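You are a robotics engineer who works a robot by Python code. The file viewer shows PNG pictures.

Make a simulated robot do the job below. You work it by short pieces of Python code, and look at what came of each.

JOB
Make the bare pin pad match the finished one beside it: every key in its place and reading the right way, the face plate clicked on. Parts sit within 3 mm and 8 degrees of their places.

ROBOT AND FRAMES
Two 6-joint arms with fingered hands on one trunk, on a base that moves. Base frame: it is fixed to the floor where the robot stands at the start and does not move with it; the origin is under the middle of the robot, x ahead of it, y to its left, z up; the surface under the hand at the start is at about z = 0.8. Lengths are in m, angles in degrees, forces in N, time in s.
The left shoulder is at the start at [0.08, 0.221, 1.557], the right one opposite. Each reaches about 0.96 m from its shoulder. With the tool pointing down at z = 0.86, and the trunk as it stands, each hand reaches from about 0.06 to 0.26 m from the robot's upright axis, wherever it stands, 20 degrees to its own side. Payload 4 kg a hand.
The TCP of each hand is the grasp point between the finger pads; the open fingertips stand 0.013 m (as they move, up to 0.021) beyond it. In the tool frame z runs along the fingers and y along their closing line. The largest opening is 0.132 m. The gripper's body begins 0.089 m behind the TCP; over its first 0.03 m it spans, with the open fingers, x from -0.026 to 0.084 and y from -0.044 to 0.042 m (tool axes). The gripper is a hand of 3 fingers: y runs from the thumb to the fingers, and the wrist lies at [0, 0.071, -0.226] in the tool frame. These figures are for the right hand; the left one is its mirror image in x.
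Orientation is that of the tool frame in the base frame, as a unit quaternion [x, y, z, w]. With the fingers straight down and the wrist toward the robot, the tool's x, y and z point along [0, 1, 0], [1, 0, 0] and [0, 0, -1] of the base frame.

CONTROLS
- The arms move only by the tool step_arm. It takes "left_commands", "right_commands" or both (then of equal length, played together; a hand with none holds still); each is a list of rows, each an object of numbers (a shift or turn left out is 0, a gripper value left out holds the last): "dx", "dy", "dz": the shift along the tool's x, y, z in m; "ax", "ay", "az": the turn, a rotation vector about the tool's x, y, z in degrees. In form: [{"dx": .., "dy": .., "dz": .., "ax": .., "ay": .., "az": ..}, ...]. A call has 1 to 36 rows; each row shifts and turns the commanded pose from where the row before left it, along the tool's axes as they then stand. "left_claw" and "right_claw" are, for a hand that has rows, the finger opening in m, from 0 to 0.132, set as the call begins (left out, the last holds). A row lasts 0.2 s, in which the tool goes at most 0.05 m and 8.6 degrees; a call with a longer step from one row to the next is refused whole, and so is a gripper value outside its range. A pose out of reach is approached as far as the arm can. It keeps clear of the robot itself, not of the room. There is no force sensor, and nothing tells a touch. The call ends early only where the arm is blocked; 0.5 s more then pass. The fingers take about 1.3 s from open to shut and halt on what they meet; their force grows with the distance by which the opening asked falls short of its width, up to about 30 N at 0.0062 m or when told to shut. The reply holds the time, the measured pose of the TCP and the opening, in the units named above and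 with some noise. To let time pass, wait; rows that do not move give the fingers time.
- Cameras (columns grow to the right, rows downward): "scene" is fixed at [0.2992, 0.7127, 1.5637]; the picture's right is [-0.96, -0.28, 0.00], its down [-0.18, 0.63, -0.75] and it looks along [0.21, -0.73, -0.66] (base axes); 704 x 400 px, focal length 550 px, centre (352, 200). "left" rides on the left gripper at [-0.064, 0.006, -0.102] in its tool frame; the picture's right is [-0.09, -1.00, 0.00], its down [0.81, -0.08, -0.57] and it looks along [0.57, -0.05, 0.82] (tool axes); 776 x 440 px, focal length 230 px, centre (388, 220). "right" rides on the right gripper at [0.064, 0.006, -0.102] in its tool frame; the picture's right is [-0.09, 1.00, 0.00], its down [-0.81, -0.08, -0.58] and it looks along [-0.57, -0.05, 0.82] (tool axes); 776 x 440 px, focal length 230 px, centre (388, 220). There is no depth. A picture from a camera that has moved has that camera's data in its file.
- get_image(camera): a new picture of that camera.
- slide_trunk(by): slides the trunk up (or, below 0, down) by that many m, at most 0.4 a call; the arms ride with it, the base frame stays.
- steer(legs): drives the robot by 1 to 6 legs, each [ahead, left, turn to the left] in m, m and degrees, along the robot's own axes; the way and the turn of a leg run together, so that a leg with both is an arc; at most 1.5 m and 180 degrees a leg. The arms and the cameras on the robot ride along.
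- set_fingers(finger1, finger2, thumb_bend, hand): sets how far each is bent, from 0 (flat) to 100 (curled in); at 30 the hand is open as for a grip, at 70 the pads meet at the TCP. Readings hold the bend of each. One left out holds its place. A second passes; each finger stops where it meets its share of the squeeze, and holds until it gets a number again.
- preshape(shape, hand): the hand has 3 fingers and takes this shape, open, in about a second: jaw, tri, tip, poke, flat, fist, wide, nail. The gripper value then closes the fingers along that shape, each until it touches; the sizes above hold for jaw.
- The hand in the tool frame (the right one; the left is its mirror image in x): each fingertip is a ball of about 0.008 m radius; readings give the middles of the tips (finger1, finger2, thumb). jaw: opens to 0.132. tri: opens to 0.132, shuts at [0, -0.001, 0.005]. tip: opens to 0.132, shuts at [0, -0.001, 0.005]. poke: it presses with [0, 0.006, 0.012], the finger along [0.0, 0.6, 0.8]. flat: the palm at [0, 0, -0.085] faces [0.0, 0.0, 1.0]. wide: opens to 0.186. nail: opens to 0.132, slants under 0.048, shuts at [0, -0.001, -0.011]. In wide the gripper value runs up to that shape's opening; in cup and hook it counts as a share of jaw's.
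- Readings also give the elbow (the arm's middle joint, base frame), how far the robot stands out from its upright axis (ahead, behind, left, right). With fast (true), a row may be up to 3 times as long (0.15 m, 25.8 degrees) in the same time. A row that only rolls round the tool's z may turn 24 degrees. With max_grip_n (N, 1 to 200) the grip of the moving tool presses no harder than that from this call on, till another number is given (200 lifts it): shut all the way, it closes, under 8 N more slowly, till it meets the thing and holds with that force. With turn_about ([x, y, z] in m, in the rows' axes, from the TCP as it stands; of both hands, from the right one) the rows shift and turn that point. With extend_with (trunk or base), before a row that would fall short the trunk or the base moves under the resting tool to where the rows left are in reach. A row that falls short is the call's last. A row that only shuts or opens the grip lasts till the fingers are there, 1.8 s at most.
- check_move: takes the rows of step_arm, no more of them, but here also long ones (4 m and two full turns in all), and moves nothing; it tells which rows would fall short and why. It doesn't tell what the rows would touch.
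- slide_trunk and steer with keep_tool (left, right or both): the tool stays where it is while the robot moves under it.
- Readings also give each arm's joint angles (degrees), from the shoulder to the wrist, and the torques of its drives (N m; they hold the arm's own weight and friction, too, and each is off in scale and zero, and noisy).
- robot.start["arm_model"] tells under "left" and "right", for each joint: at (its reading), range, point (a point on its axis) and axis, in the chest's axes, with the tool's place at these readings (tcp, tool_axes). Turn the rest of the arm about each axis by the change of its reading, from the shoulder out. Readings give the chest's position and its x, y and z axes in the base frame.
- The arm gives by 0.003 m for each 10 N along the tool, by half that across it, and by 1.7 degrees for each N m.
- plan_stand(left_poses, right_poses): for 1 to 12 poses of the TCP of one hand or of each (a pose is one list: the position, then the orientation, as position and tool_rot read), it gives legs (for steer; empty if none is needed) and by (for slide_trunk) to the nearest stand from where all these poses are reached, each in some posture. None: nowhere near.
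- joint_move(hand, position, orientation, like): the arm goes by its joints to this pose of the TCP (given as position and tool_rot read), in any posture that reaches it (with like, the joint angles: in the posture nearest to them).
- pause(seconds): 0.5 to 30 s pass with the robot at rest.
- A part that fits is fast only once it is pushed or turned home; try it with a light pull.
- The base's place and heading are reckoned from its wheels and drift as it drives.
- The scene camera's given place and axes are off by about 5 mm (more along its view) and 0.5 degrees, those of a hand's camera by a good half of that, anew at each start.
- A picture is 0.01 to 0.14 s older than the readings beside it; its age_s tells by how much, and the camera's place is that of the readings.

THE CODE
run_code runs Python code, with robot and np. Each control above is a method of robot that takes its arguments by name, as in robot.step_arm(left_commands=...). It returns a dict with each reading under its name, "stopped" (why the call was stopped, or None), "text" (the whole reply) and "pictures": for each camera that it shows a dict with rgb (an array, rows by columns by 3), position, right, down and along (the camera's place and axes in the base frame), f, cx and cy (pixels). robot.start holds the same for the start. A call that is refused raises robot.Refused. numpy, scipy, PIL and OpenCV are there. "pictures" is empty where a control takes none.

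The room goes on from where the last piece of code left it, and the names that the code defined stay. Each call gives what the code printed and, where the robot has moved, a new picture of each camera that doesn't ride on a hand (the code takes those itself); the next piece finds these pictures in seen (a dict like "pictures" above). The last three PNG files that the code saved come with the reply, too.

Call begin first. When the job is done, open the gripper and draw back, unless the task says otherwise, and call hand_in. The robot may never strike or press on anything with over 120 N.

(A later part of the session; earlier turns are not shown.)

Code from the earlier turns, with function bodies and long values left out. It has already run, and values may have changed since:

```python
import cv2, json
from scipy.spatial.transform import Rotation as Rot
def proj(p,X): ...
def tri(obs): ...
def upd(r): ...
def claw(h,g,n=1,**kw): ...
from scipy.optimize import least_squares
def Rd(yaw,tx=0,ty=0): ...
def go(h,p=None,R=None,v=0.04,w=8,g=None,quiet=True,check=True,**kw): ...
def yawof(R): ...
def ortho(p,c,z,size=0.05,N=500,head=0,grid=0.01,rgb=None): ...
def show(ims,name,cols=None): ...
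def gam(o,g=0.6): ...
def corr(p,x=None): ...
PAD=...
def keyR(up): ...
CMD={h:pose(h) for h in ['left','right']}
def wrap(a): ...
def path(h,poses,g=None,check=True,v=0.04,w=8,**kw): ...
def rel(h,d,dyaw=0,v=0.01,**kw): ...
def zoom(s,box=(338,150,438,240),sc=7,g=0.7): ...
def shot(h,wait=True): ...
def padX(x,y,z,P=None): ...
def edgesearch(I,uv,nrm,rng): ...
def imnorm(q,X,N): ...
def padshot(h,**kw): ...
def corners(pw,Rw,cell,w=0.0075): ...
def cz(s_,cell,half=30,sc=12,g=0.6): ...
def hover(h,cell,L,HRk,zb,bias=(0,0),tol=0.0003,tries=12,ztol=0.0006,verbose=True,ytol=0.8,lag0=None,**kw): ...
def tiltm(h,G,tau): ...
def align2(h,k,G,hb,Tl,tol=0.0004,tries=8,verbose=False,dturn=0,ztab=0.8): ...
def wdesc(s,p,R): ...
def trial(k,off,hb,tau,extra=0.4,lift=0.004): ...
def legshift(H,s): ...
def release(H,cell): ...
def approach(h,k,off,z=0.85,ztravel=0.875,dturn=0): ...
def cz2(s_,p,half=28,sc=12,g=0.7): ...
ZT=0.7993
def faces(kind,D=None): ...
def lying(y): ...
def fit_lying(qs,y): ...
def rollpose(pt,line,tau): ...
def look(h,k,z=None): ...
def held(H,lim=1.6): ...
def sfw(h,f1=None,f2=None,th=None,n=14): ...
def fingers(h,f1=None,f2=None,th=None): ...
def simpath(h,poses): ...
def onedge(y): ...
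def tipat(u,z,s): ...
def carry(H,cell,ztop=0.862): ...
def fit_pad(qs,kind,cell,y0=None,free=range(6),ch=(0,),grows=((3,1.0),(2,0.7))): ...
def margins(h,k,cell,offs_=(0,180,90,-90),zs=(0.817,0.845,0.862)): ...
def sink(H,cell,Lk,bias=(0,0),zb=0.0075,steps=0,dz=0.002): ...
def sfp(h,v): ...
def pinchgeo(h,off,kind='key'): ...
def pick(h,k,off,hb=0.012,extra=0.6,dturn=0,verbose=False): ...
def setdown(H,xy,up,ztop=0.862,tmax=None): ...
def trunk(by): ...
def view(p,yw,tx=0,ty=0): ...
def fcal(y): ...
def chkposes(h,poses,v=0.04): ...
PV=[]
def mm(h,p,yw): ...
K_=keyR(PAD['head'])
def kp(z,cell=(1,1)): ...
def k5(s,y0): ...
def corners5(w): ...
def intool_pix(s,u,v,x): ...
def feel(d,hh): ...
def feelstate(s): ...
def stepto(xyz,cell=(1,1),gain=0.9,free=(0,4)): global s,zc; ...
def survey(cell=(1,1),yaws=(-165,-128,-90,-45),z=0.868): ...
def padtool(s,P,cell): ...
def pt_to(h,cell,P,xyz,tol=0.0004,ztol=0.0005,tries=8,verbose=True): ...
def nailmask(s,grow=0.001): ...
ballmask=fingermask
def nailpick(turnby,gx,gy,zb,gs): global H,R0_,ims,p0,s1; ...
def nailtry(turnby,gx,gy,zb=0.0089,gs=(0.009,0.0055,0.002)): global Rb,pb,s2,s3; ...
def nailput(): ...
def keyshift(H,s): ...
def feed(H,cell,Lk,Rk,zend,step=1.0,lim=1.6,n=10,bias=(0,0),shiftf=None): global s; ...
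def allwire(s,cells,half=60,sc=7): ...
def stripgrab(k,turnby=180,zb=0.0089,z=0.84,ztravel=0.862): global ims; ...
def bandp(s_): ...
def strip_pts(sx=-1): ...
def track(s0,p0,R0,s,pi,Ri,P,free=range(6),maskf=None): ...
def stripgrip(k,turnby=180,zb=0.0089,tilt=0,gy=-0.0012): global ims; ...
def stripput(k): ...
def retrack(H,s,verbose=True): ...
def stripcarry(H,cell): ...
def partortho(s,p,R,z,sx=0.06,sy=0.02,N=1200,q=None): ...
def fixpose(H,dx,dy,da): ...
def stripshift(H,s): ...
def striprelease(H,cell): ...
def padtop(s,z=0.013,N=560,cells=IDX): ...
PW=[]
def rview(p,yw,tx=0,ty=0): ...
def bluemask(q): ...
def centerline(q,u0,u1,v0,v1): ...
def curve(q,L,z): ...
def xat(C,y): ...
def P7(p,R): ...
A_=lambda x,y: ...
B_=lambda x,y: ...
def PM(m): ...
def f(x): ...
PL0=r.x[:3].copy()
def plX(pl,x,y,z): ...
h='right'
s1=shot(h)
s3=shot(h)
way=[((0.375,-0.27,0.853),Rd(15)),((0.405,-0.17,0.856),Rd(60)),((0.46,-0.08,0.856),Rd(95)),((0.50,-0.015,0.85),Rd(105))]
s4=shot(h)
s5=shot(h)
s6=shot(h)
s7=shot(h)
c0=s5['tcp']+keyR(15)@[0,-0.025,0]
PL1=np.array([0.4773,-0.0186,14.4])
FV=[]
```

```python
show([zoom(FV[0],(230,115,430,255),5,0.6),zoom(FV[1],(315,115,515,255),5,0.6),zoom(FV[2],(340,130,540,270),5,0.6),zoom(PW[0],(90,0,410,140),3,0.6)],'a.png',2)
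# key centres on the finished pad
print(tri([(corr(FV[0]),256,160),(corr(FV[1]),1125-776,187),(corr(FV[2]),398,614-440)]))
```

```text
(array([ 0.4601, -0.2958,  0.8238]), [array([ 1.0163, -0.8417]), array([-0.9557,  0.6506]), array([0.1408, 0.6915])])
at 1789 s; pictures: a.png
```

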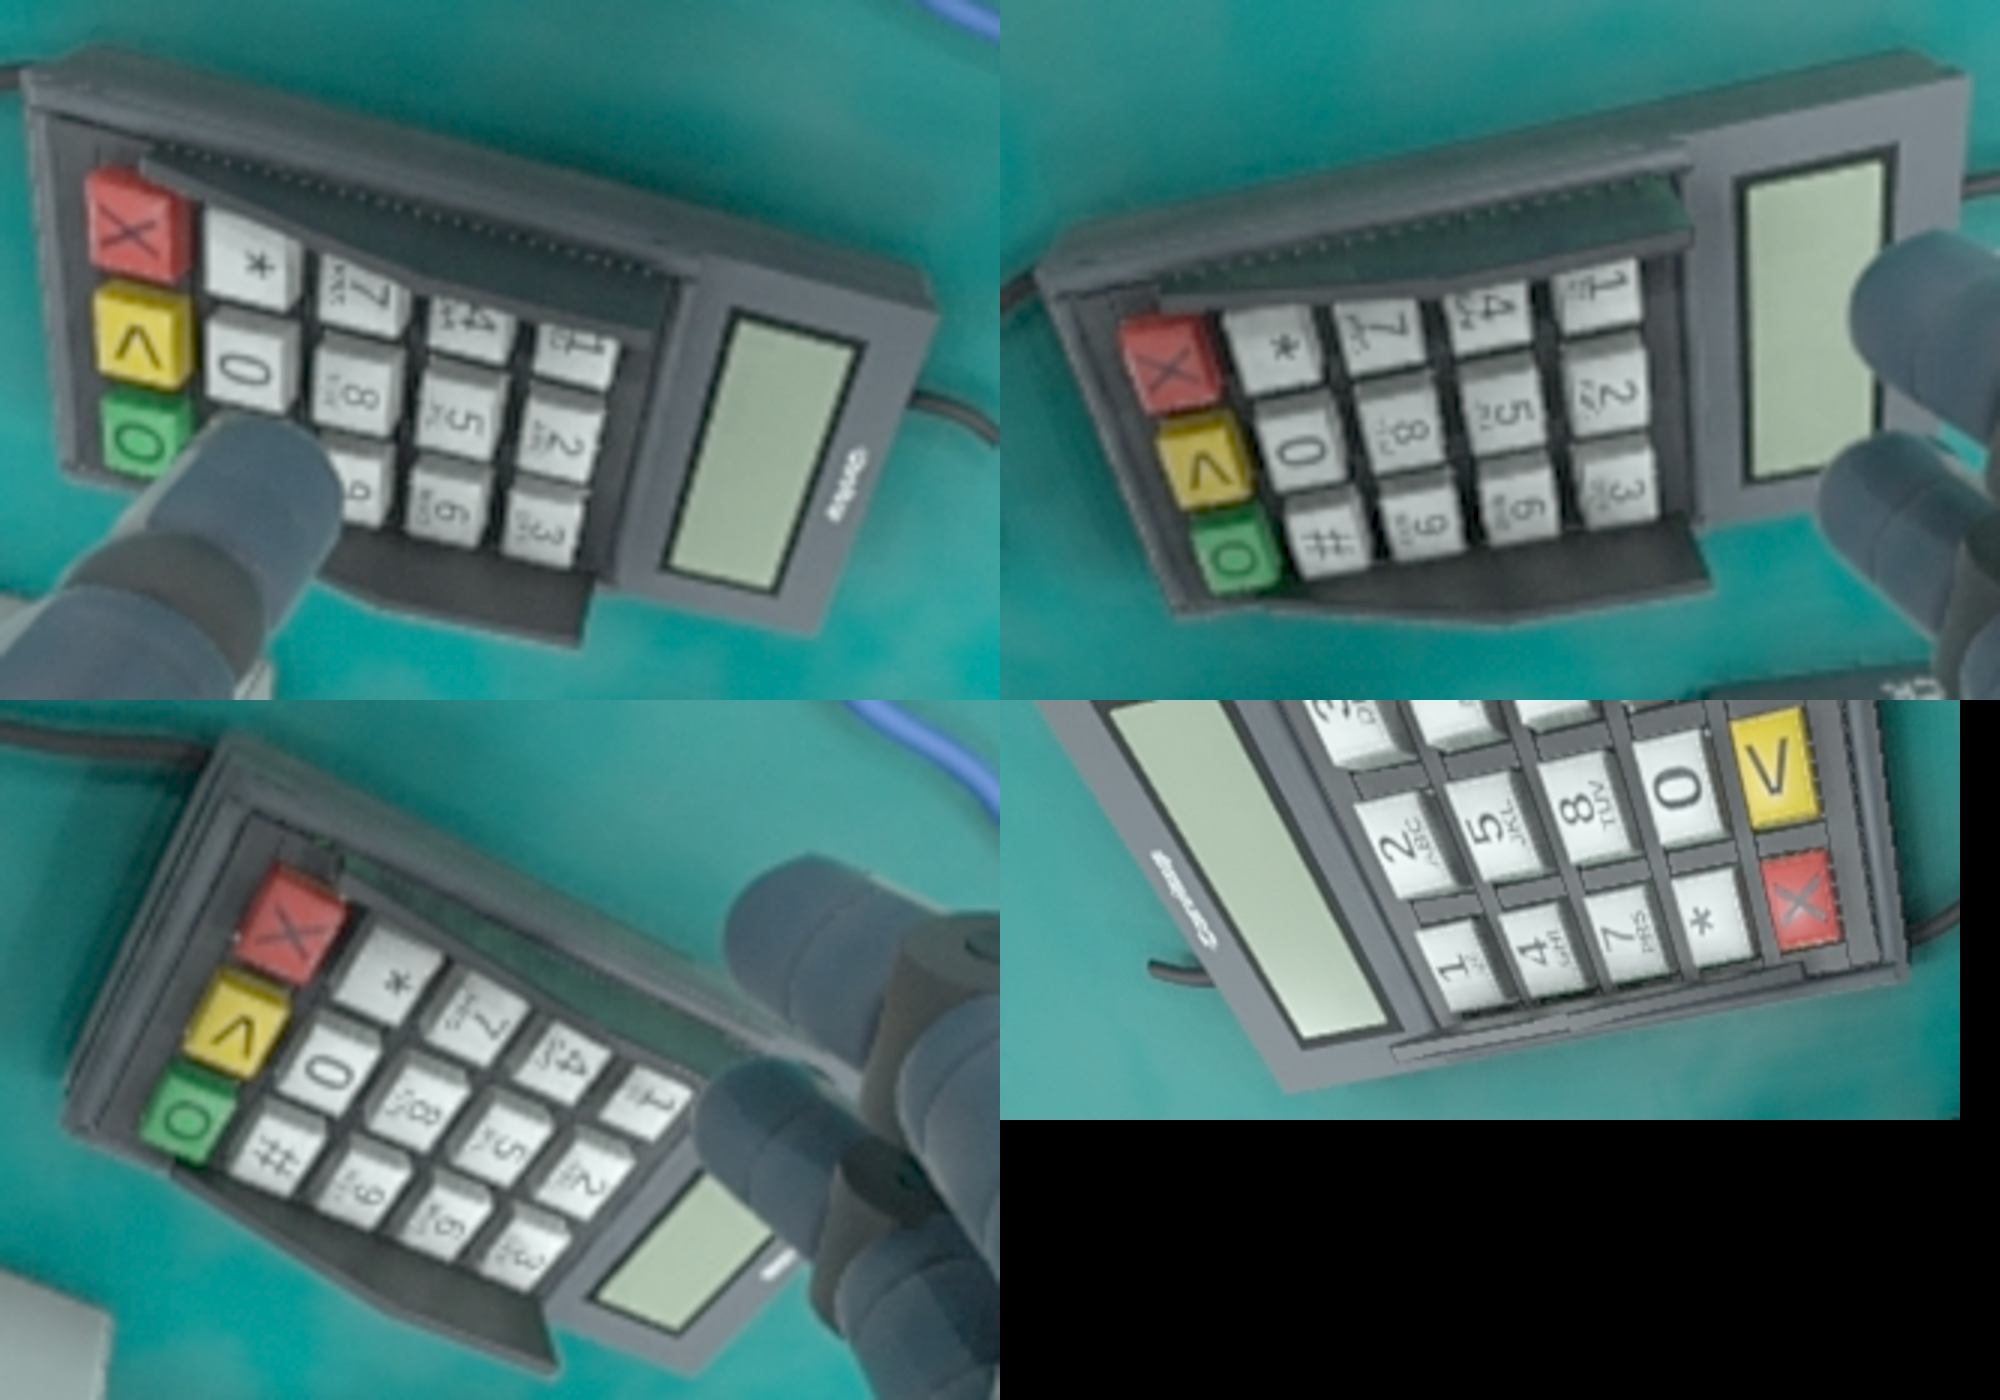

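```python
go('right',(0.43,-0.30,0.885),Rd(75),v=0.03)
h='left'
upd(robot.preshape(shape='jaw',hand='left')); claw(h,0.075,4,max_grip_n=200); fingermask=ballmask
YP=PAD['head']+90
pT=padX(0,0.024,0.014+0.0205)
go(h,pT+[0,0,0.03],Rd(YP),v=0.035)
RV=[padshot(h)]
go(h,pT+[0,0,0.010],Rd(YP),v=0.015); RV.append(padshot(h))
go(h,pT,Rd(YP),v=0.01); RV.append(padshot(h))
for s in RV: print(padtool(s,np.zeros(3),(2,1)).round(2),s['o']['n'],s['o']['d'].round(4),round(yawof(s['Rt'])-YP,2),s['q'])
show([gam(cv2.resize(RV[2]['rgb'],None,fx=2,fy=2,interpolation=cv2.INTER_CUBIC),0.7)],'a.png')
def padortho(s,z,sx=0.09,sy=0.11,N=900,yc=0.0,q=None): return gam(ortho(q or s['o'],padX(0,yc,0)[:2],PAD['c'][2]+z,(sx,sy),N,PAD['head']),0.7)
def cells(o,sx,N,yc=0,hw=(0.0065,0.0055),col=(255,0,255)):
    res=sx/N; Ny=o.shape[0]
    for r_ in range(5):
        for c_ in range(3):
            x0=(c_-1)*0.018; y0=(2-r_)*0.016-yc
            cv2.rectangle(o,(int(N/2+(x0-hw[0])/res),int(Ny/2-(y0+hw[1])/res)),(int(N/2+(x0+hw[0])/res),int(Ny/2-(y0-hw[1])/res)),col,1)
    return o
show([cells(padortho(s,0.013),0.09,900) for s in RV[::2]],'b.png')
```

```text
left at [0.5786 0.1669 0.8877] err mm [4.  2.  1.9] deg [ 0.21 -0.14  0.05] q [13.5, 5.9, 0.0, 74.1, 35.1, -99.1, 61.8] gap 0.0739
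left at [0.5782 0.1655 0.8671] err mm [3.6 0.6 1.3] deg [-0.03 -0.23  0.05] q [13.5, 7.0, 0.0, 69.1, 34.9, -95.9, 59.5] gap 0.0739
[-3.47 29.17 66.94] 72 [ 0.002   0.0004  0.0009 -0.      0.     -0.0002] 0.06 [13.6, 6.0, 0.0, 74.0, 35.2, -99.1, 61.7]
[-2.82 28.5  45.97] 72 [ 0.0011  0.0002  0.0006  0.      0.     -0.    ] 0.02 [13.5, 7.0, 0.0, 69.0, 34.9, -95.8, 59.5]
[-2.65 27.4  36.91] 72 [ 0.0014  0.0007  0.0009  0.      0.     -0.    ] 0.08 [13.6, 7.3, 0.0, 67.0, 34.8, -94.5, 58.5]
at 1799 s; pictures: scene, a.png, b.png
```

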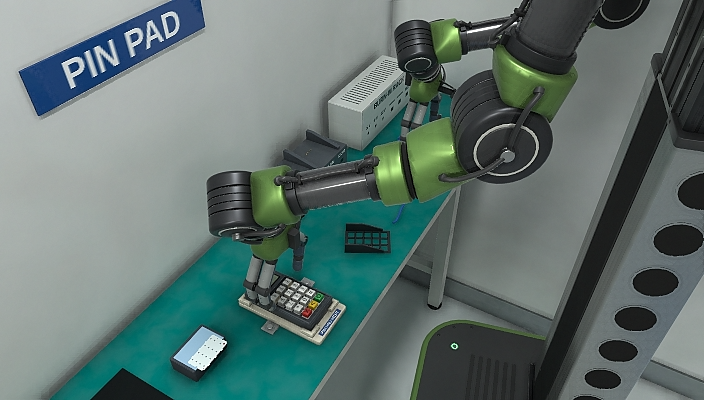

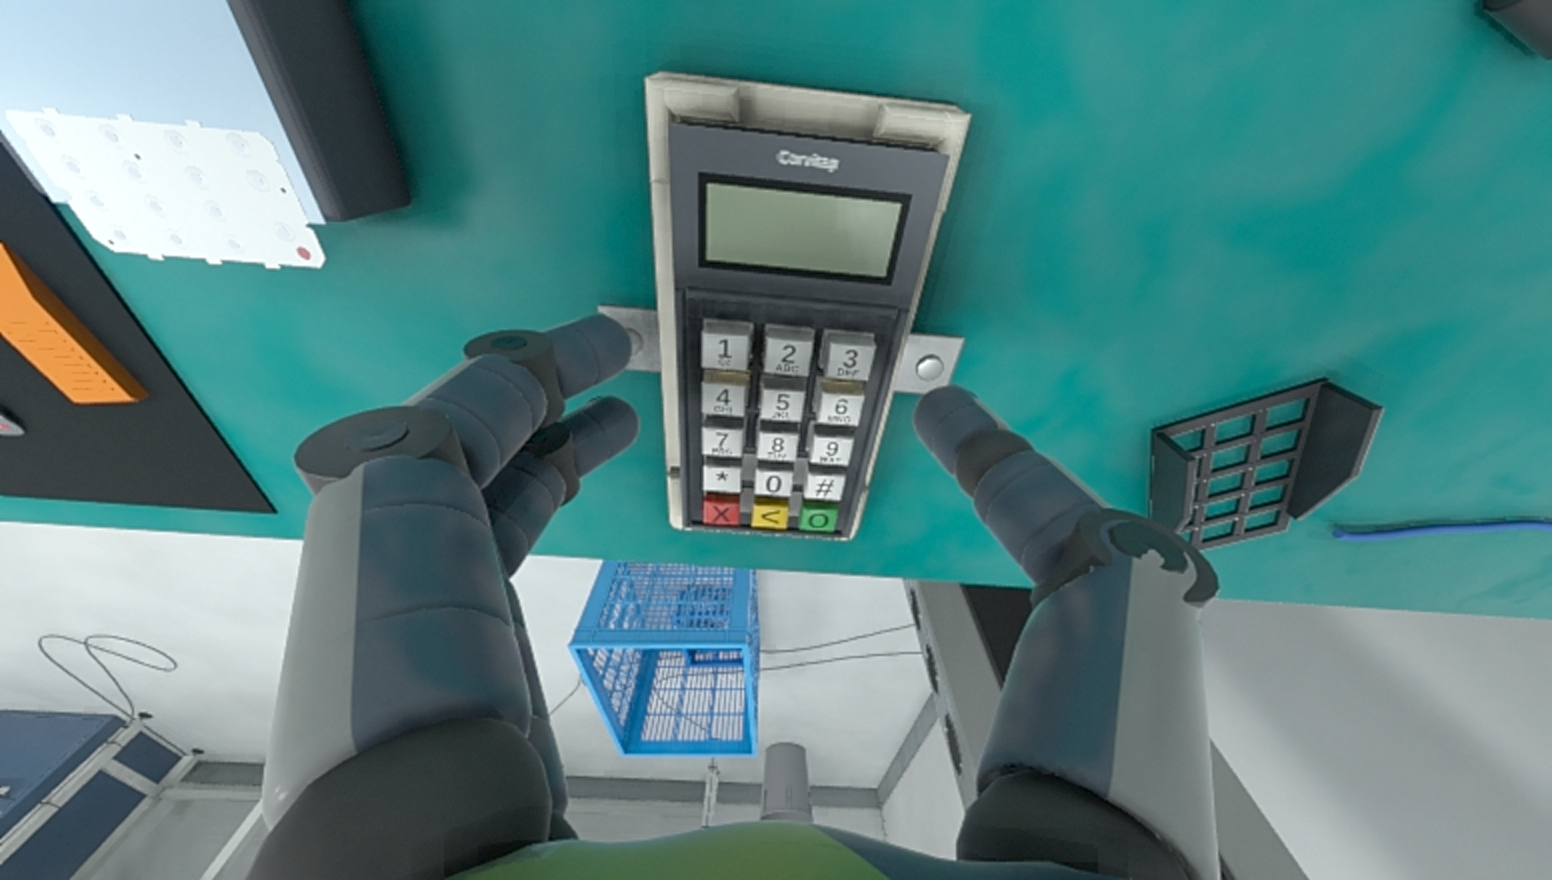

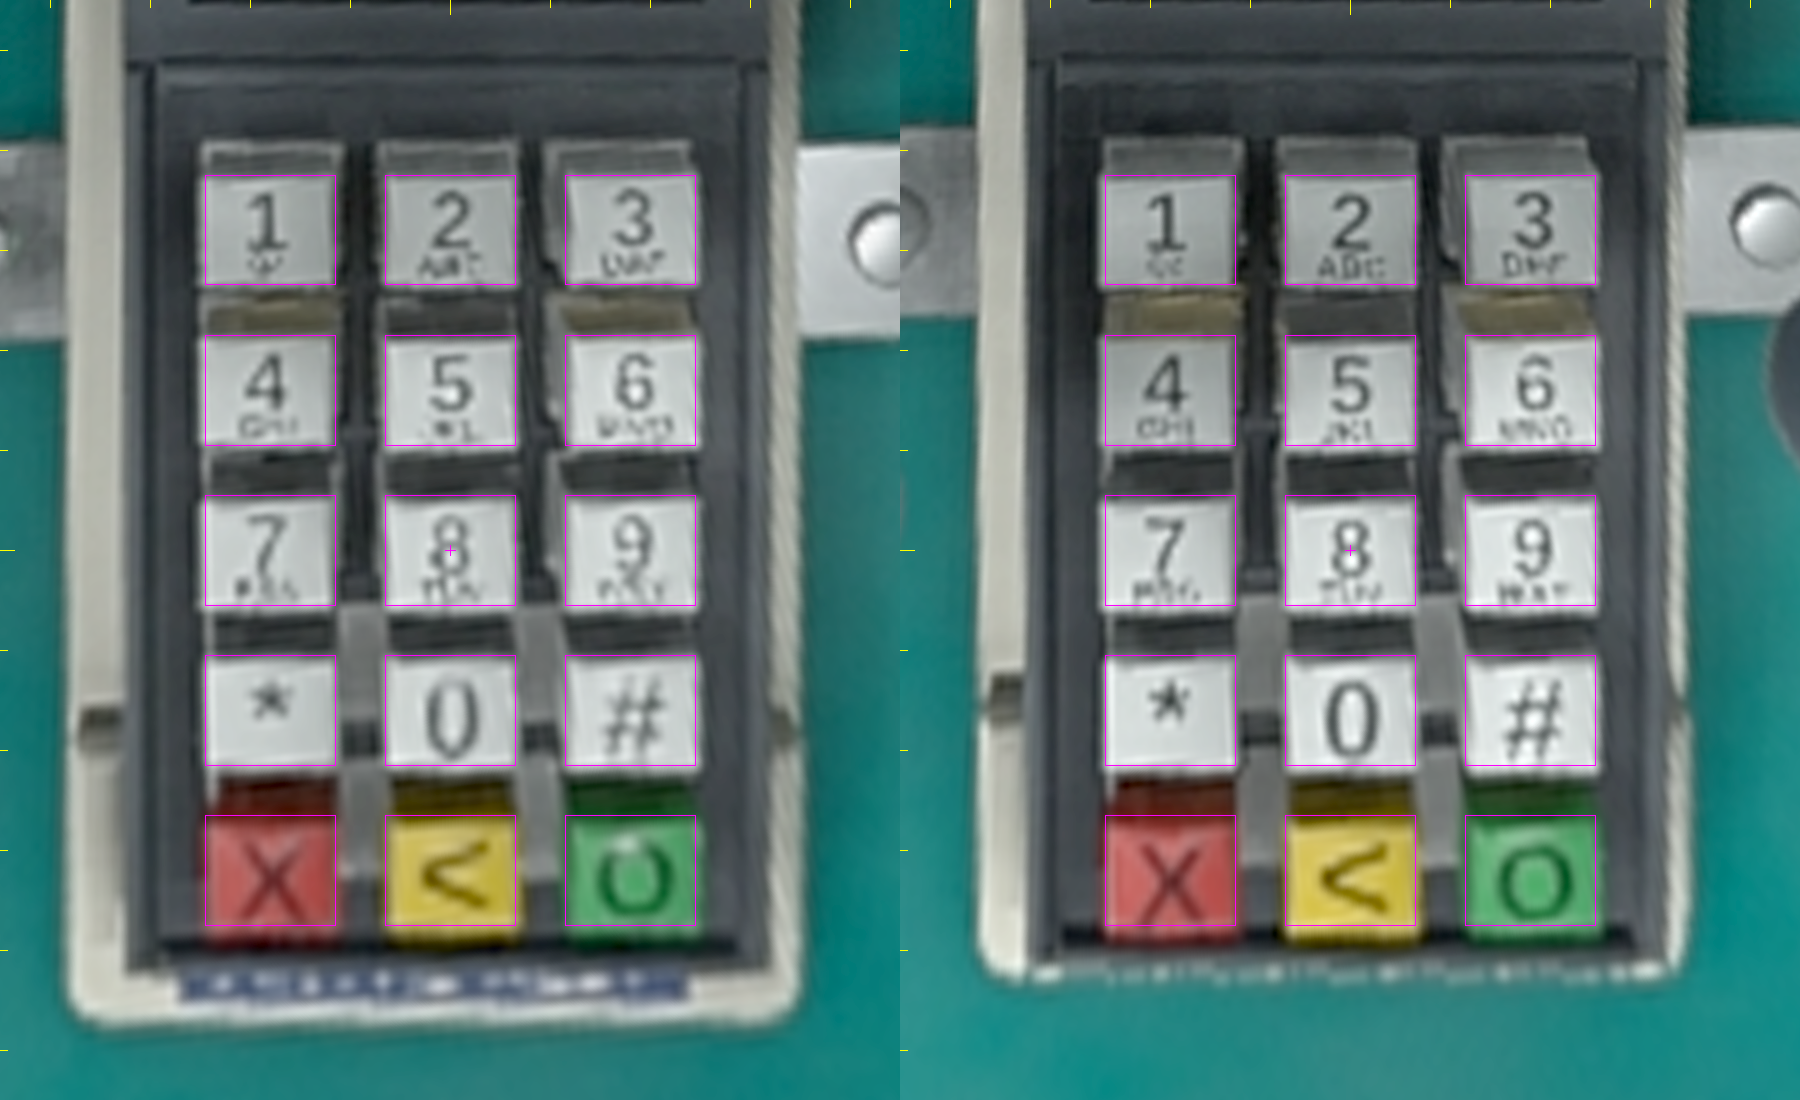

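```python
rel(h,[0,0,0.03],v=0.02); claw(h,0.085,2)
pg=plX(PL1,0,0.024,0.0202)
go(h,pg+[0,0,0.06],Rd(PL1[2]+90),v=0.035)
go(h,pg+[0,0,0.03],v=0.02)
s=shot(h); LV=[s]; print(s['tcp']-CMD[h][0])
show([gam(ortho(corr(s),PL1[:2],ZT+0.0015,(0.10,0.12),800,PL1[2]),0.6),zoom(s,(290,90,490,330),4,0.6)],'b.png')
```

```text
left at [ 0.5044 -0.0133  0.849 ] err mm [ 3.9 -0.7 -0.5] deg [-0.11 -0.01  0.08] q [-16.3, -8.8, 0.0, 82.9, 40.7, -58.3, 103.3] gap 0.0842
[ 0.004  -0.0006 -0.0008]
at 1804 s; pictures: scene, b.png
```

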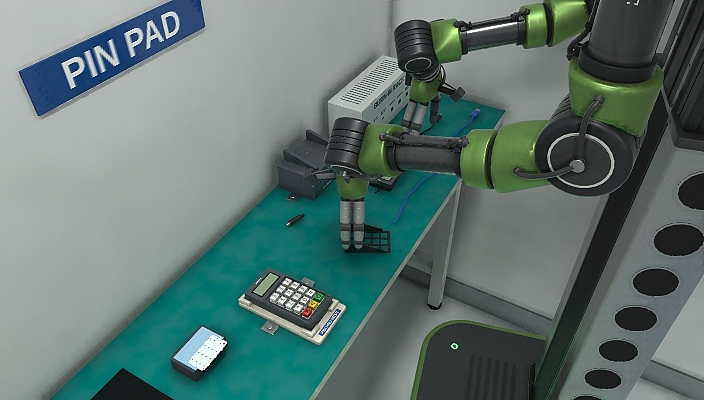

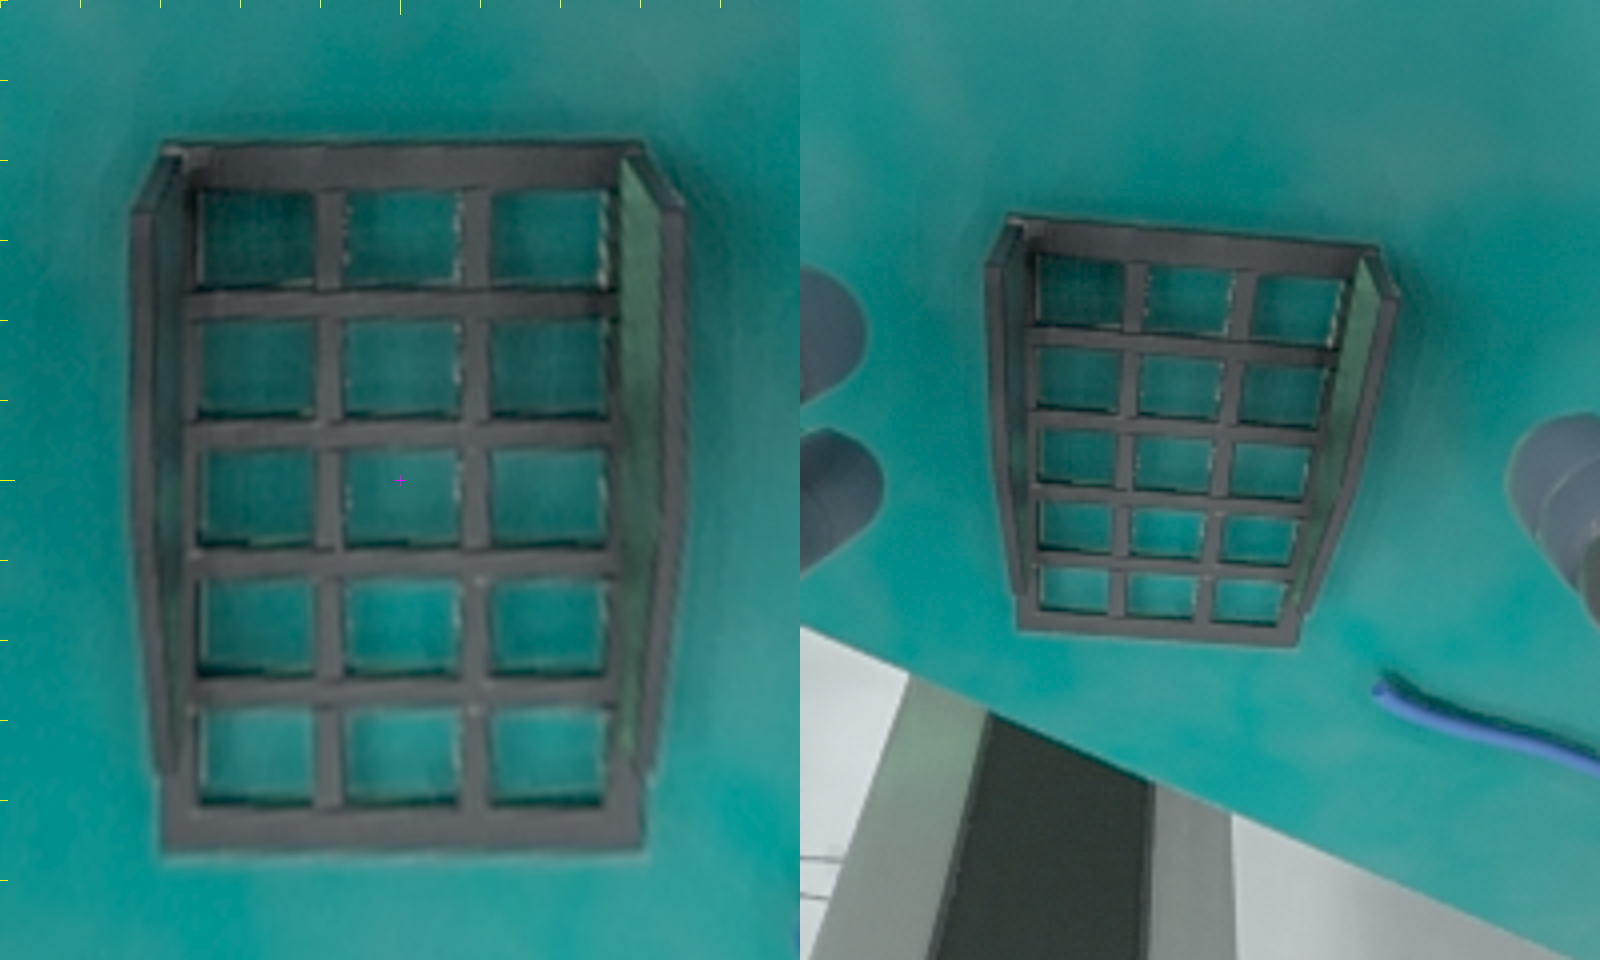

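```python
PG=dict(hx=0.00725,hy=0.00625,W=0.02975,L=0.04375,T=0.0015)
def pledges(g,cam,outer=True):
    "silhouette points in the plate frame; normals point into the plate; cam = camera in the plate frame"
    X=[];N=[]
    for r_ in range(5):
        for c_ in range(3):
            x0=(c_-1)*0.018;y0=(2-r_)*0.016
            for t in np.linspace(-0.6,0.6,5):
                for sg in (-1,1):
                    X.append((x0+sg*g['hx'],y0+t*g['hy']));N.append((sg,0))
                    X.append((x0+t*g['hx'],y0+sg*g['hy']));N.append((0,sg))
    if outer:
        for t in np.linspace(-0.024,0.024,15):
            for sg in (-1,1): X.append((t,sg*g['L']));N.append((0,-sg))
        for t in np.linspace(-0.042,-0.036,3):
            for sg in (-1,1): X.append((sg*g['W'],t));N.append((-sg,0))
    X=np.array(X);N=np.array(N,float); face=((cam[:2]-X)*N).sum(1)<0
    return np.c_[X,np.where(face,0,g['T'])],np.c_[N,0*N[:,0]]
def plmeas(s,q,p,R,g,rng,thr=5,outer=True):
    cam=R.T@(q['position']-p); X,N=pledges(g,cam,outer); uv,n=imnorm(q,p+X@R.T,N@R.T)
    I=s['rgb'].astype(float); I=0.7*I[...,1]+0.15*I[...,0]+0.15*I[...,2]
    off,gr=edgesearch(I,uv,n,rng); return uv+n*off[:,None],n,gr>thr,cam
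def plfit_table(s,pl,g=PG,freez=True,its=(3,2,1.25),q=None):
    q=q or corr(s); x=np.r_[pl[0],pl[1],0,pl[2],0]
    for rng in its:
        P=lambda x:(np.array([x[0],x[1],ZT+x[2]]),keyR(x[3]))
        e,n,ok,cam=plmeas(s,q,*P(x),g,rng); X,N=pledges(g,cam)
        f=lambda x:np.r_[(((proj(q,P(x)[0]+X@P(x)[1].T)-e)*n).sum(1)+x[4])[ok]/0.25,x[2]/(0.001 if freez else 1e-6),x[4]/0.3]
        r=least_squares(f,x,x_scale=[1e-3,1e-3,1e-3,1,1],loss='cauchy'); x=r.x
    return x,int(ok.sum()),np.median(np.abs(r.fun))*0.25*1.48,e[ok]
x,n_,rms,e=plfit_table(s,PL1+[*(keyR(14.4)@[0.0004,-0.002,0])[:2],-0.0]); print(x,n_,rms)
for q_ in (s5,s6,s7): print(plfit_table(q_,PL1)[:3])
# joint size fit
VS=[(s,plfit_table(s,[x[0],x[1],x[3]])[0]),(s6,plfit_table(s6,PL1)[0]),(s7,plfit_table(s7,PL1)[0]),(s1,plfit_table(s1,PL0)[0]),(PW[1],plfit_table(PW[1],PL0)[0]),(PV[1],plfit_table(PV[1],PL0)[0])]
D=[]
for q_,x_ in VS:
    q=corr(q_); e,n,ok,cam=plmeas(q_,q,np.array([x_[0],x_[1],ZT+x_[2]]),keyR(x_[3]),PG,1.5); D.append((q,e,n,ok,cam))
def f(y):
    g=dict(zip(PG,y[:5])); out=[]
    for i,(q,e,n,ok,cam) in enumerate(D):
        x=y[5+5*i:10+5*i]; X,N=pledges(g,cam); out+=[(((proj(q,np.array([x[0],x[1],ZT+x[2]])+X@keyR(x[3]).T)-e)*n).sum(1)+x[4])[ok]/0.25,[x[2]/0.001,x[4]/0.05]]
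    return np.concatenate(out)
r=least_squares(f,np.r_[list(PG.values()),np.concatenate([v[1] for v in VS])],x_scale=[1e-3]*5+[1e-3,1e-3,1e-3,1,1]*len(VS),loss='cauchy')
print((r.x[:5]*1000).round(2)); print(r.x[5:].reshape(-1,5))
```

```text
[ 0.4762 -0.0194  0.0018 14.2343 -0.306 ] 263 0.29684201716824865
(array([ 0.4762, -0.0192,  0.0018, 14.2466, -0.3614]), 124, np.float64(0.4696230062354319))
(array([ 0.4762, -0.0189, -0.0001, 14.6719, -0.1668]), 174, np.float64(0.3037804071163938))
(array([ 0.4769, -0.0185, -0.    , 14.6528, -0.3624]), 158, np.float64(0.29106569480111666))
[ 6.93  5.75 30.12 44.07  1.23]
[[   0.4762   -0.0193    0.002    14.2736    0.1085]
 [   0.4763   -0.0189    0.0001   14.6062    0.4036]
 [   0.477    -0.0184    0.0002   14.6077    0.1316]
 [   0.3663   -0.3405    0.0006 -108.7289    0.1805]
 [   0.3658   -0.341     0.0008 -108.6899   -0.0078]
 [   0.3657   -0.3411    0.001  -108.7086   -0.0608]]
at 1804 s; pictures: none, as the robot has not moved
```

```python
PG=dict(hx=0.00693,hy=0.00578,W=0.0301,L=0.04407,T=0.00125)
def pl_tool(s,x): return keyR(x[3]).T@(s['tcp']-np.array([x[0],x[1],ZT+x[2]]))*1000, wrap(yawof(s['R'])-90-x[3])
xp=plfit_table(s,[x[0],x[1],x[3]])[0]; print(xp,pl_tool(s,xp))
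for zt in (27,20.3,20.3):
    t,dy=pl_tool(s,xp); d=keyR(xp[3])@(np.array([0.4,24,zt])-t)/1000
    rel(h,[d[0],d[1],0],-dy,v=0.01); rel(h,[0,0,d[2]],v=0.008)
    s=shot(h); LV.append(s); xp,n_,rms,e=plfit_table(s,[xp[0],xp[1],xp[3]]); print(xp,n_,rms,pl_tool(s,xp))
claw(h,0.067,4); s=shot(h); print(s['tips'])
show([zoom(s,(270,90,510,330),4,0.6)],'b.png')
```

```text
[ 0.4762 -0.0194  0.0018 14.234  -0.3059] (array([ 1.0072, 28.982 , 47.62  ]), np.float64(0.017084227547286446))
[ 0.4769 -0.019   0.0009 14.3447 -0.3636] 243 0.20417472644605622 (array([-1.2437, 22.0881, 29.3833]), np.float64(-0.1292345564317543))
[ 0.4759 -0.0201  0.0007 14.2721 -0.338 ] 256 0.21285795925173495 (array([-0.6915, 25.0734, 20.449 ]), np.float64(-0.060414360955888924))
[ 0.476  -0.0187  0.0011 14.4551 -0.3133] 254 0.23788785343825322 (array([ 2.2457, 23.5707, 20.235 ]), np.float64(-0.15409136304441517))
[[-0.0122  0.0417  0.0054]
 [ 0.0117  0.0425  0.0055]
 [ 0.0005 -0.043   0.0043]]
at 1812 s; pictures: scene, b.png
```

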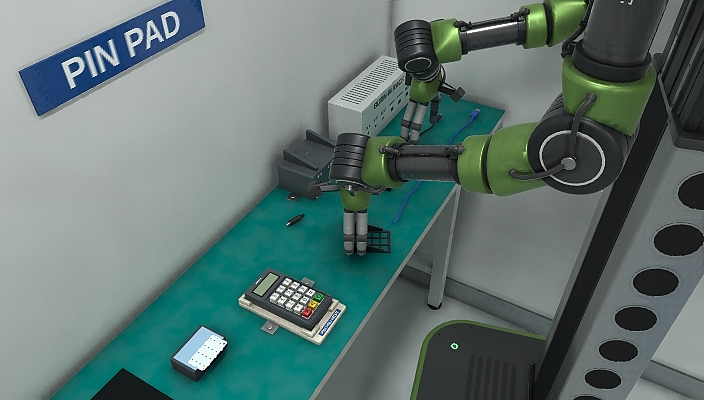

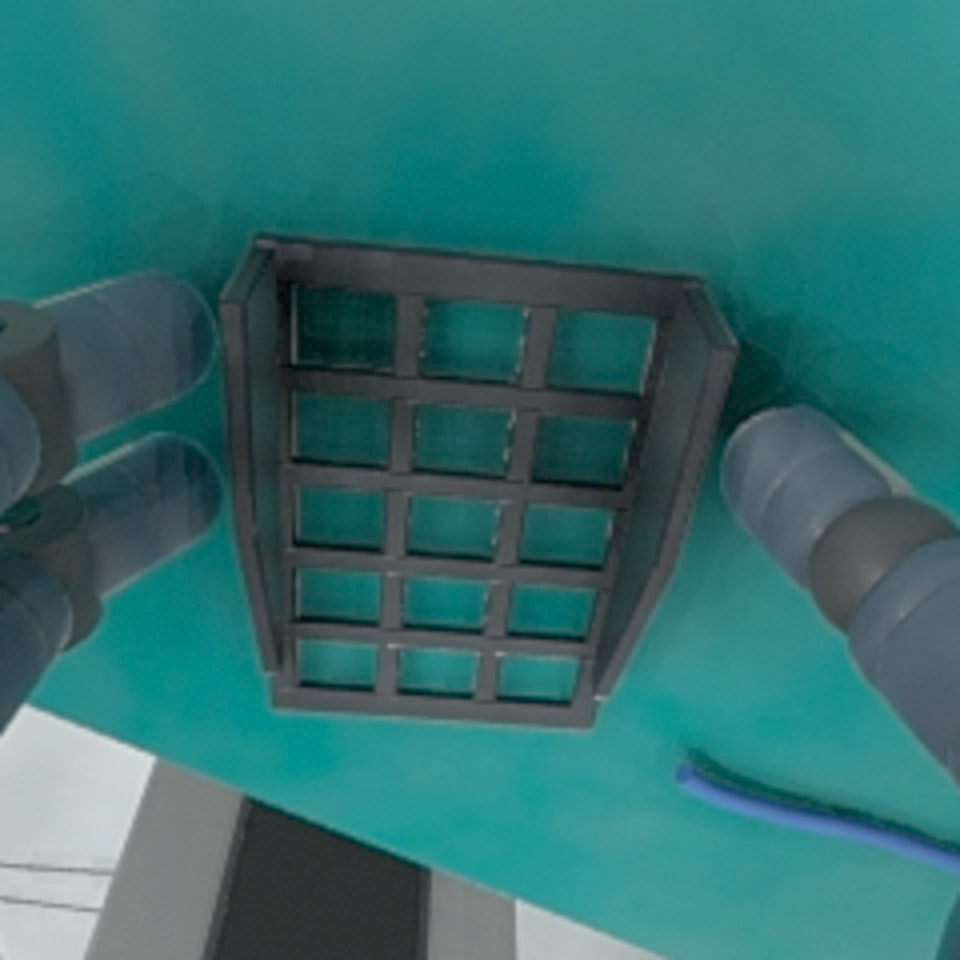

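```python
for i in range(4):
    xp,n_,rms,e=plfit_table(s,[xp[0],xp[1],xp[3]]); t,dy=pl_tool(s,xp); print(t,dy)
    if abs(t[0]+0.3)<0.6: break
    rel(h,keyR(xp[3])@[(-0.3-t[0])*0.0007,0,0],v=0.004); s=shot(h)
claw(h,0.0,10,max_grip_n=5); claw(h,0.0,4,max_grip_n=10)
sg=shot(h); print(sg['tips'],sg['gap'])
def plfit_hand(s,p,R,g=PG,its=(2,1.25,1.25),srot=0.02,sp=0.002,outer=True,thr=5):
    "plate pose in the tool frame, 6 dof"
    q=corr(s); x=np.zeros(7); x[6]=0.0
    P=lambda x:(s['tcp']+s['R']@(p+x[:3]),s['R']@R@Rot.from_rotvec(x[3:6]).as_matrix())
    for rng in its:
        e,n,ok,cam=plmeas(s,q,*P(x),g,rng,thr,outer); X,N=pledges(g,cam,outer)
        f=lambda x:np.r_[(((proj(q,P(x)[0]+X@P(x)[1].T)-e)*n).sum(1)+x[6])[ok]/0.25,x[:3]/sp,x[3:6]/srot,x[6]/0.3]
        r=least_squares(f,x,x_scale=[1e-3]*3+[1e-2]*3+[1],loss='cauchy'); x=r.x
    return p+x[:3],R@Rot.from_rotvec(x[3:6]).as_matrix(),(int(ok.sum()),round(np.median(np.abs(r.fun))*0.37,2),round(x[6],2))
RN=Rd(90).T@keyR(0)
def pdesc(p,R): return (p*1000).round(2),np.degrees(Rot.from_matrix(RN.T@R).as_rotvec()).round(2)
xp,n_,rms,e=plfit_table(sg,[xp[0],xp[1],xp[3]]); print(xp,n_,rms,pl_tool(sg,xp))
HP=(sg['R'].T@(np.array([xp[0],xp[1],ZT+xp[2]])-sg['tcp']),sg['R'].T@keyR(xp[3])); print('table',pdesc(*HP))
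a=plfit_hand(sg,*HP); print('free',pdesc(*a[:2]),a[2])
rel(h,[0,0,0.008],v=0.004); su=shot(h); a=plfit_hand(su,*HP); print('up8',pdesc(*a[:2]),a[2])
rel(h,[0,0,0.05],v=0.015); su2=shot(h); a=plfit_hand(su2,*HP); print('up58',pdesc(*a[:2]),a[2])
show([zoom(q,(290,120,490,300),4,0.6) for q in (sg,su2)],'b.png')
```

```text
[ 0.9065 23.7598 20.188 ] 0.46055880189490495
[-0.7816 23.5473 19.8823] 0.4290167143502117
[[-0.0113  0.0369  0.0049]
 [ 0.0128  0.0358  0.0054]
 [-0.0005 -0.0359  0.0034]] 0.0556
[ 0.4765 -0.0193  0.0021 14.0998 -0.336 ] 216 0.21045740940743637 (array([-0.093 , 23.281 , 18.1928]), np.float64(0.2405282819453305))
table (array([23.3 ,  0.04, 18.17]), array([-0.06,  0.12, -0.24]))
free (array([23.  ,  0.1 , 17.54]), array([ 0.5 ,  0.02, -0.14])) (214, np.float64(0.21), np.float64(0.09))
up8 (array([23.2 ,  0.06, 17.69]), array([ 0.44, -0.41, -0.07])) (174, np.float64(0.27), np.float64(0.3))
up58 (array([23.32,  0.05, 17.96]), array([-0.09, -0.47, -0.09])) (301, np.float64(0.18), np.float64(0.24))
at 1820 s; pictures: scene, b.png
```

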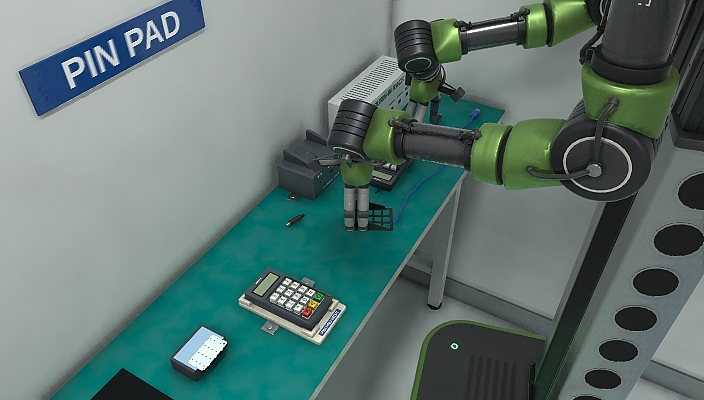

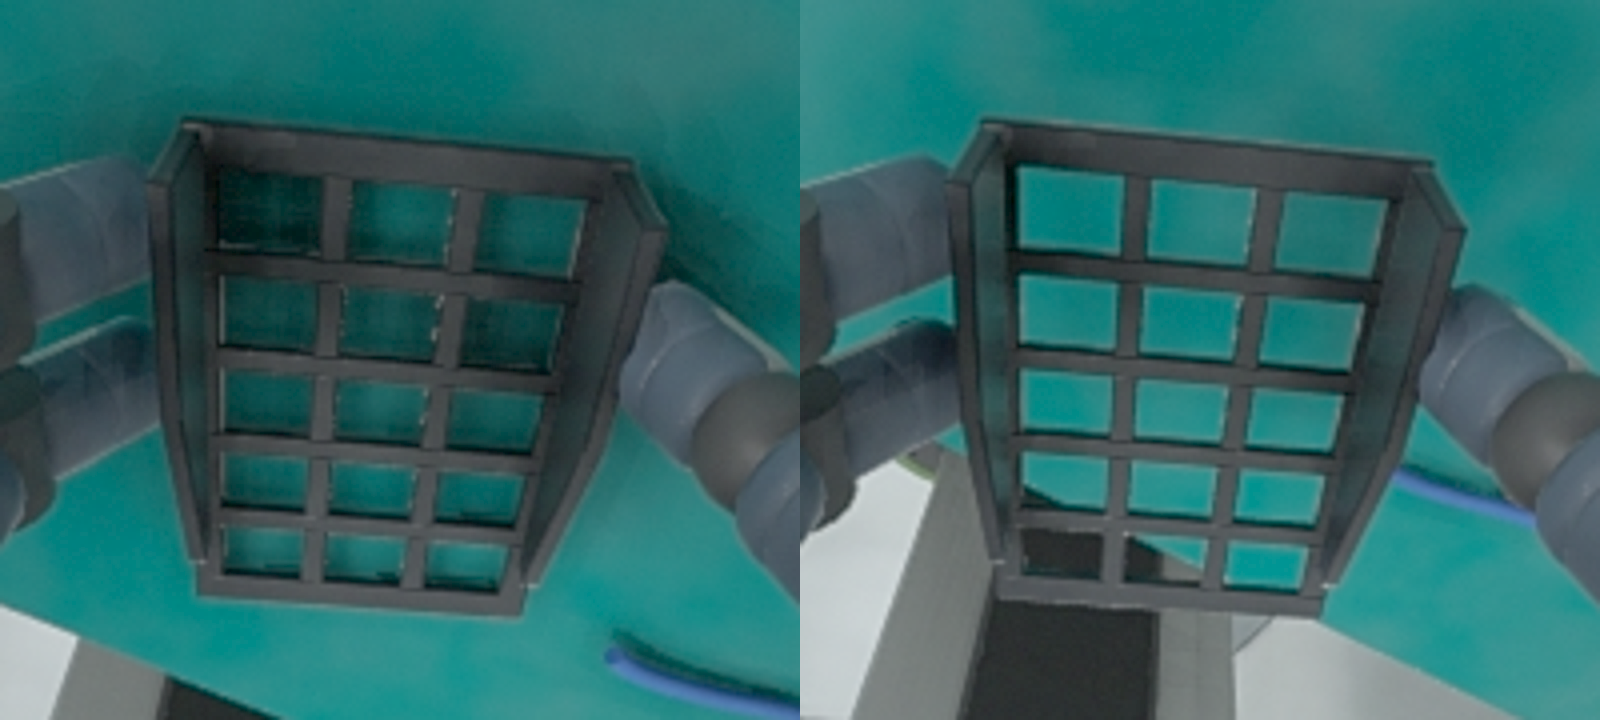

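```python
go(h,(0.54,0.04,0.885),Rd(90),v=0.025); s=shot(h); a=plfit_hand(s,*HP); print(pdesc(*a[:2]),a[2]); HP=a[:2]; sH=s
def plpad(s,HP):
    p=K_.T@(s['t']+s['Rt']@HP[0]-PAD['c'])*1000; R=K_.T@s['Rt']@HP[1]
    return p,np.degrees(Rot.from_matrix(R).as_rotvec())
RT=K_@HP[1].T
go(h,padX(0,0,0.04)-RT@HP[0],RT,v=0.025)
s=padshot(h); print(s['o']['n'],*[v.round(2) for v in plpad(s,HP)])
def pl_to(z,tol=0.25,rtol=0.2,tries=8,xy=(0,0),rot=(0,0,0)):
    for i in range(tries):
        s=padshot(h); assert s['o']['n']>40,s['o']['n']; p,r=plpad(s,HP); print('  ',p.round(2),r.round(2),'lag %.1f'%((s['t']-CMD[h][0])[2]*1000))
        d=np.array([xy[0],xy[1],z])-p; dr=np.array(rot)-r
        if np.abs(d[:2]).max()<tol and abs(d[2])<0.6 and abs(dr[2])<rtol and np.abs(dr[:2]).max()<0.5 or i==tries-1: break
        k=1 if np.abs(d).max()>1.2 else 0.7
        dR=Rot.from_rotvec(K_@np.radians(dr*np.array([0.5,0.5,0.7])*(np.abs(dr)>np.array([0.35,0.35,0.12])))).as_matrix()
        p0,R0=CMD[h]; R1=dR@R0
        go(h,p0+R0@HP[0]+K_@d*k/1000-R1@HP[0],R1,v=0.005)
    return s
s=pl_to(22,tol=0.8,tries=4); s=pl_to(16)
a=plfit_hand(s,*HP,outer=False); print(pdesc(*a[:2]),a[2])
show([cells(padortho(s,0.013),0.09,900),zoom(s,(290,70,490,300),4,0.6)],'b.png')
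```

```text
left at [0.5391 0.0402 0.8882] err mm [-0.9  0.2  3.2] deg [-0.34 -0.11 -0.11] q [-4.4, -4.4, 0.0, 85.5, 41.0, -80.4, 87.3] gap 0.0551
(array([23.42,  0.06, 18.06]), array([-0.37, -0.13, -0.13])) (331, np.float64(0.18), np.float64(0.19))
72 [-0.98  3.3  42.78] [-0.08 -0.02 -0.04]
   [-0.92  3.29 42.78] [-0.08 -0.01 -0.03] lag 2.7
   [-1.05 -0.02 20.99] [-0.13  0.01 -0.08] lag 1.7
   [ 0.06  0.41 21.11] [-0.02  0.01 -0.03] lag 1.2
   [ 0.04  0.39 21.08] [-0.02  0.01 -0.03] lag 0.5
   [ 0.03  0.41 21.08] [-0.02  0.01 -0.04] lag 0.5
   [-0.56 -0.24 16.98] [-0.06 -0.06 -0.04] lag 1.5
   [ 0.45  0.2  17.17] [ 0.04 -0.   -0.08] lag 2.4
   [-0.14 -0.36 16.39] [-0.07  0.03  0.02] lag 2.4
   [-0.13 -0.35 16.41] [-0.06  0.04  0.02] lag 2.7
   [ 0.65  0.07 15.62] [-0.    0.06 -0.09] lag 2.2
   [-0.12 -0.4  16.18] [-0.05 -0.06 -0.06] lag 2.5
   [-0.31  0.35 15.12] [-0.03  0.03  0.04] lag 1.6
(array([23.79,  0.04, 19.93]), array([ 0.17, -0.54,  0.26])) (229, np.float64(0.19), np.float64(0.13))
at 1836 s; pictures: scene, b.png
```

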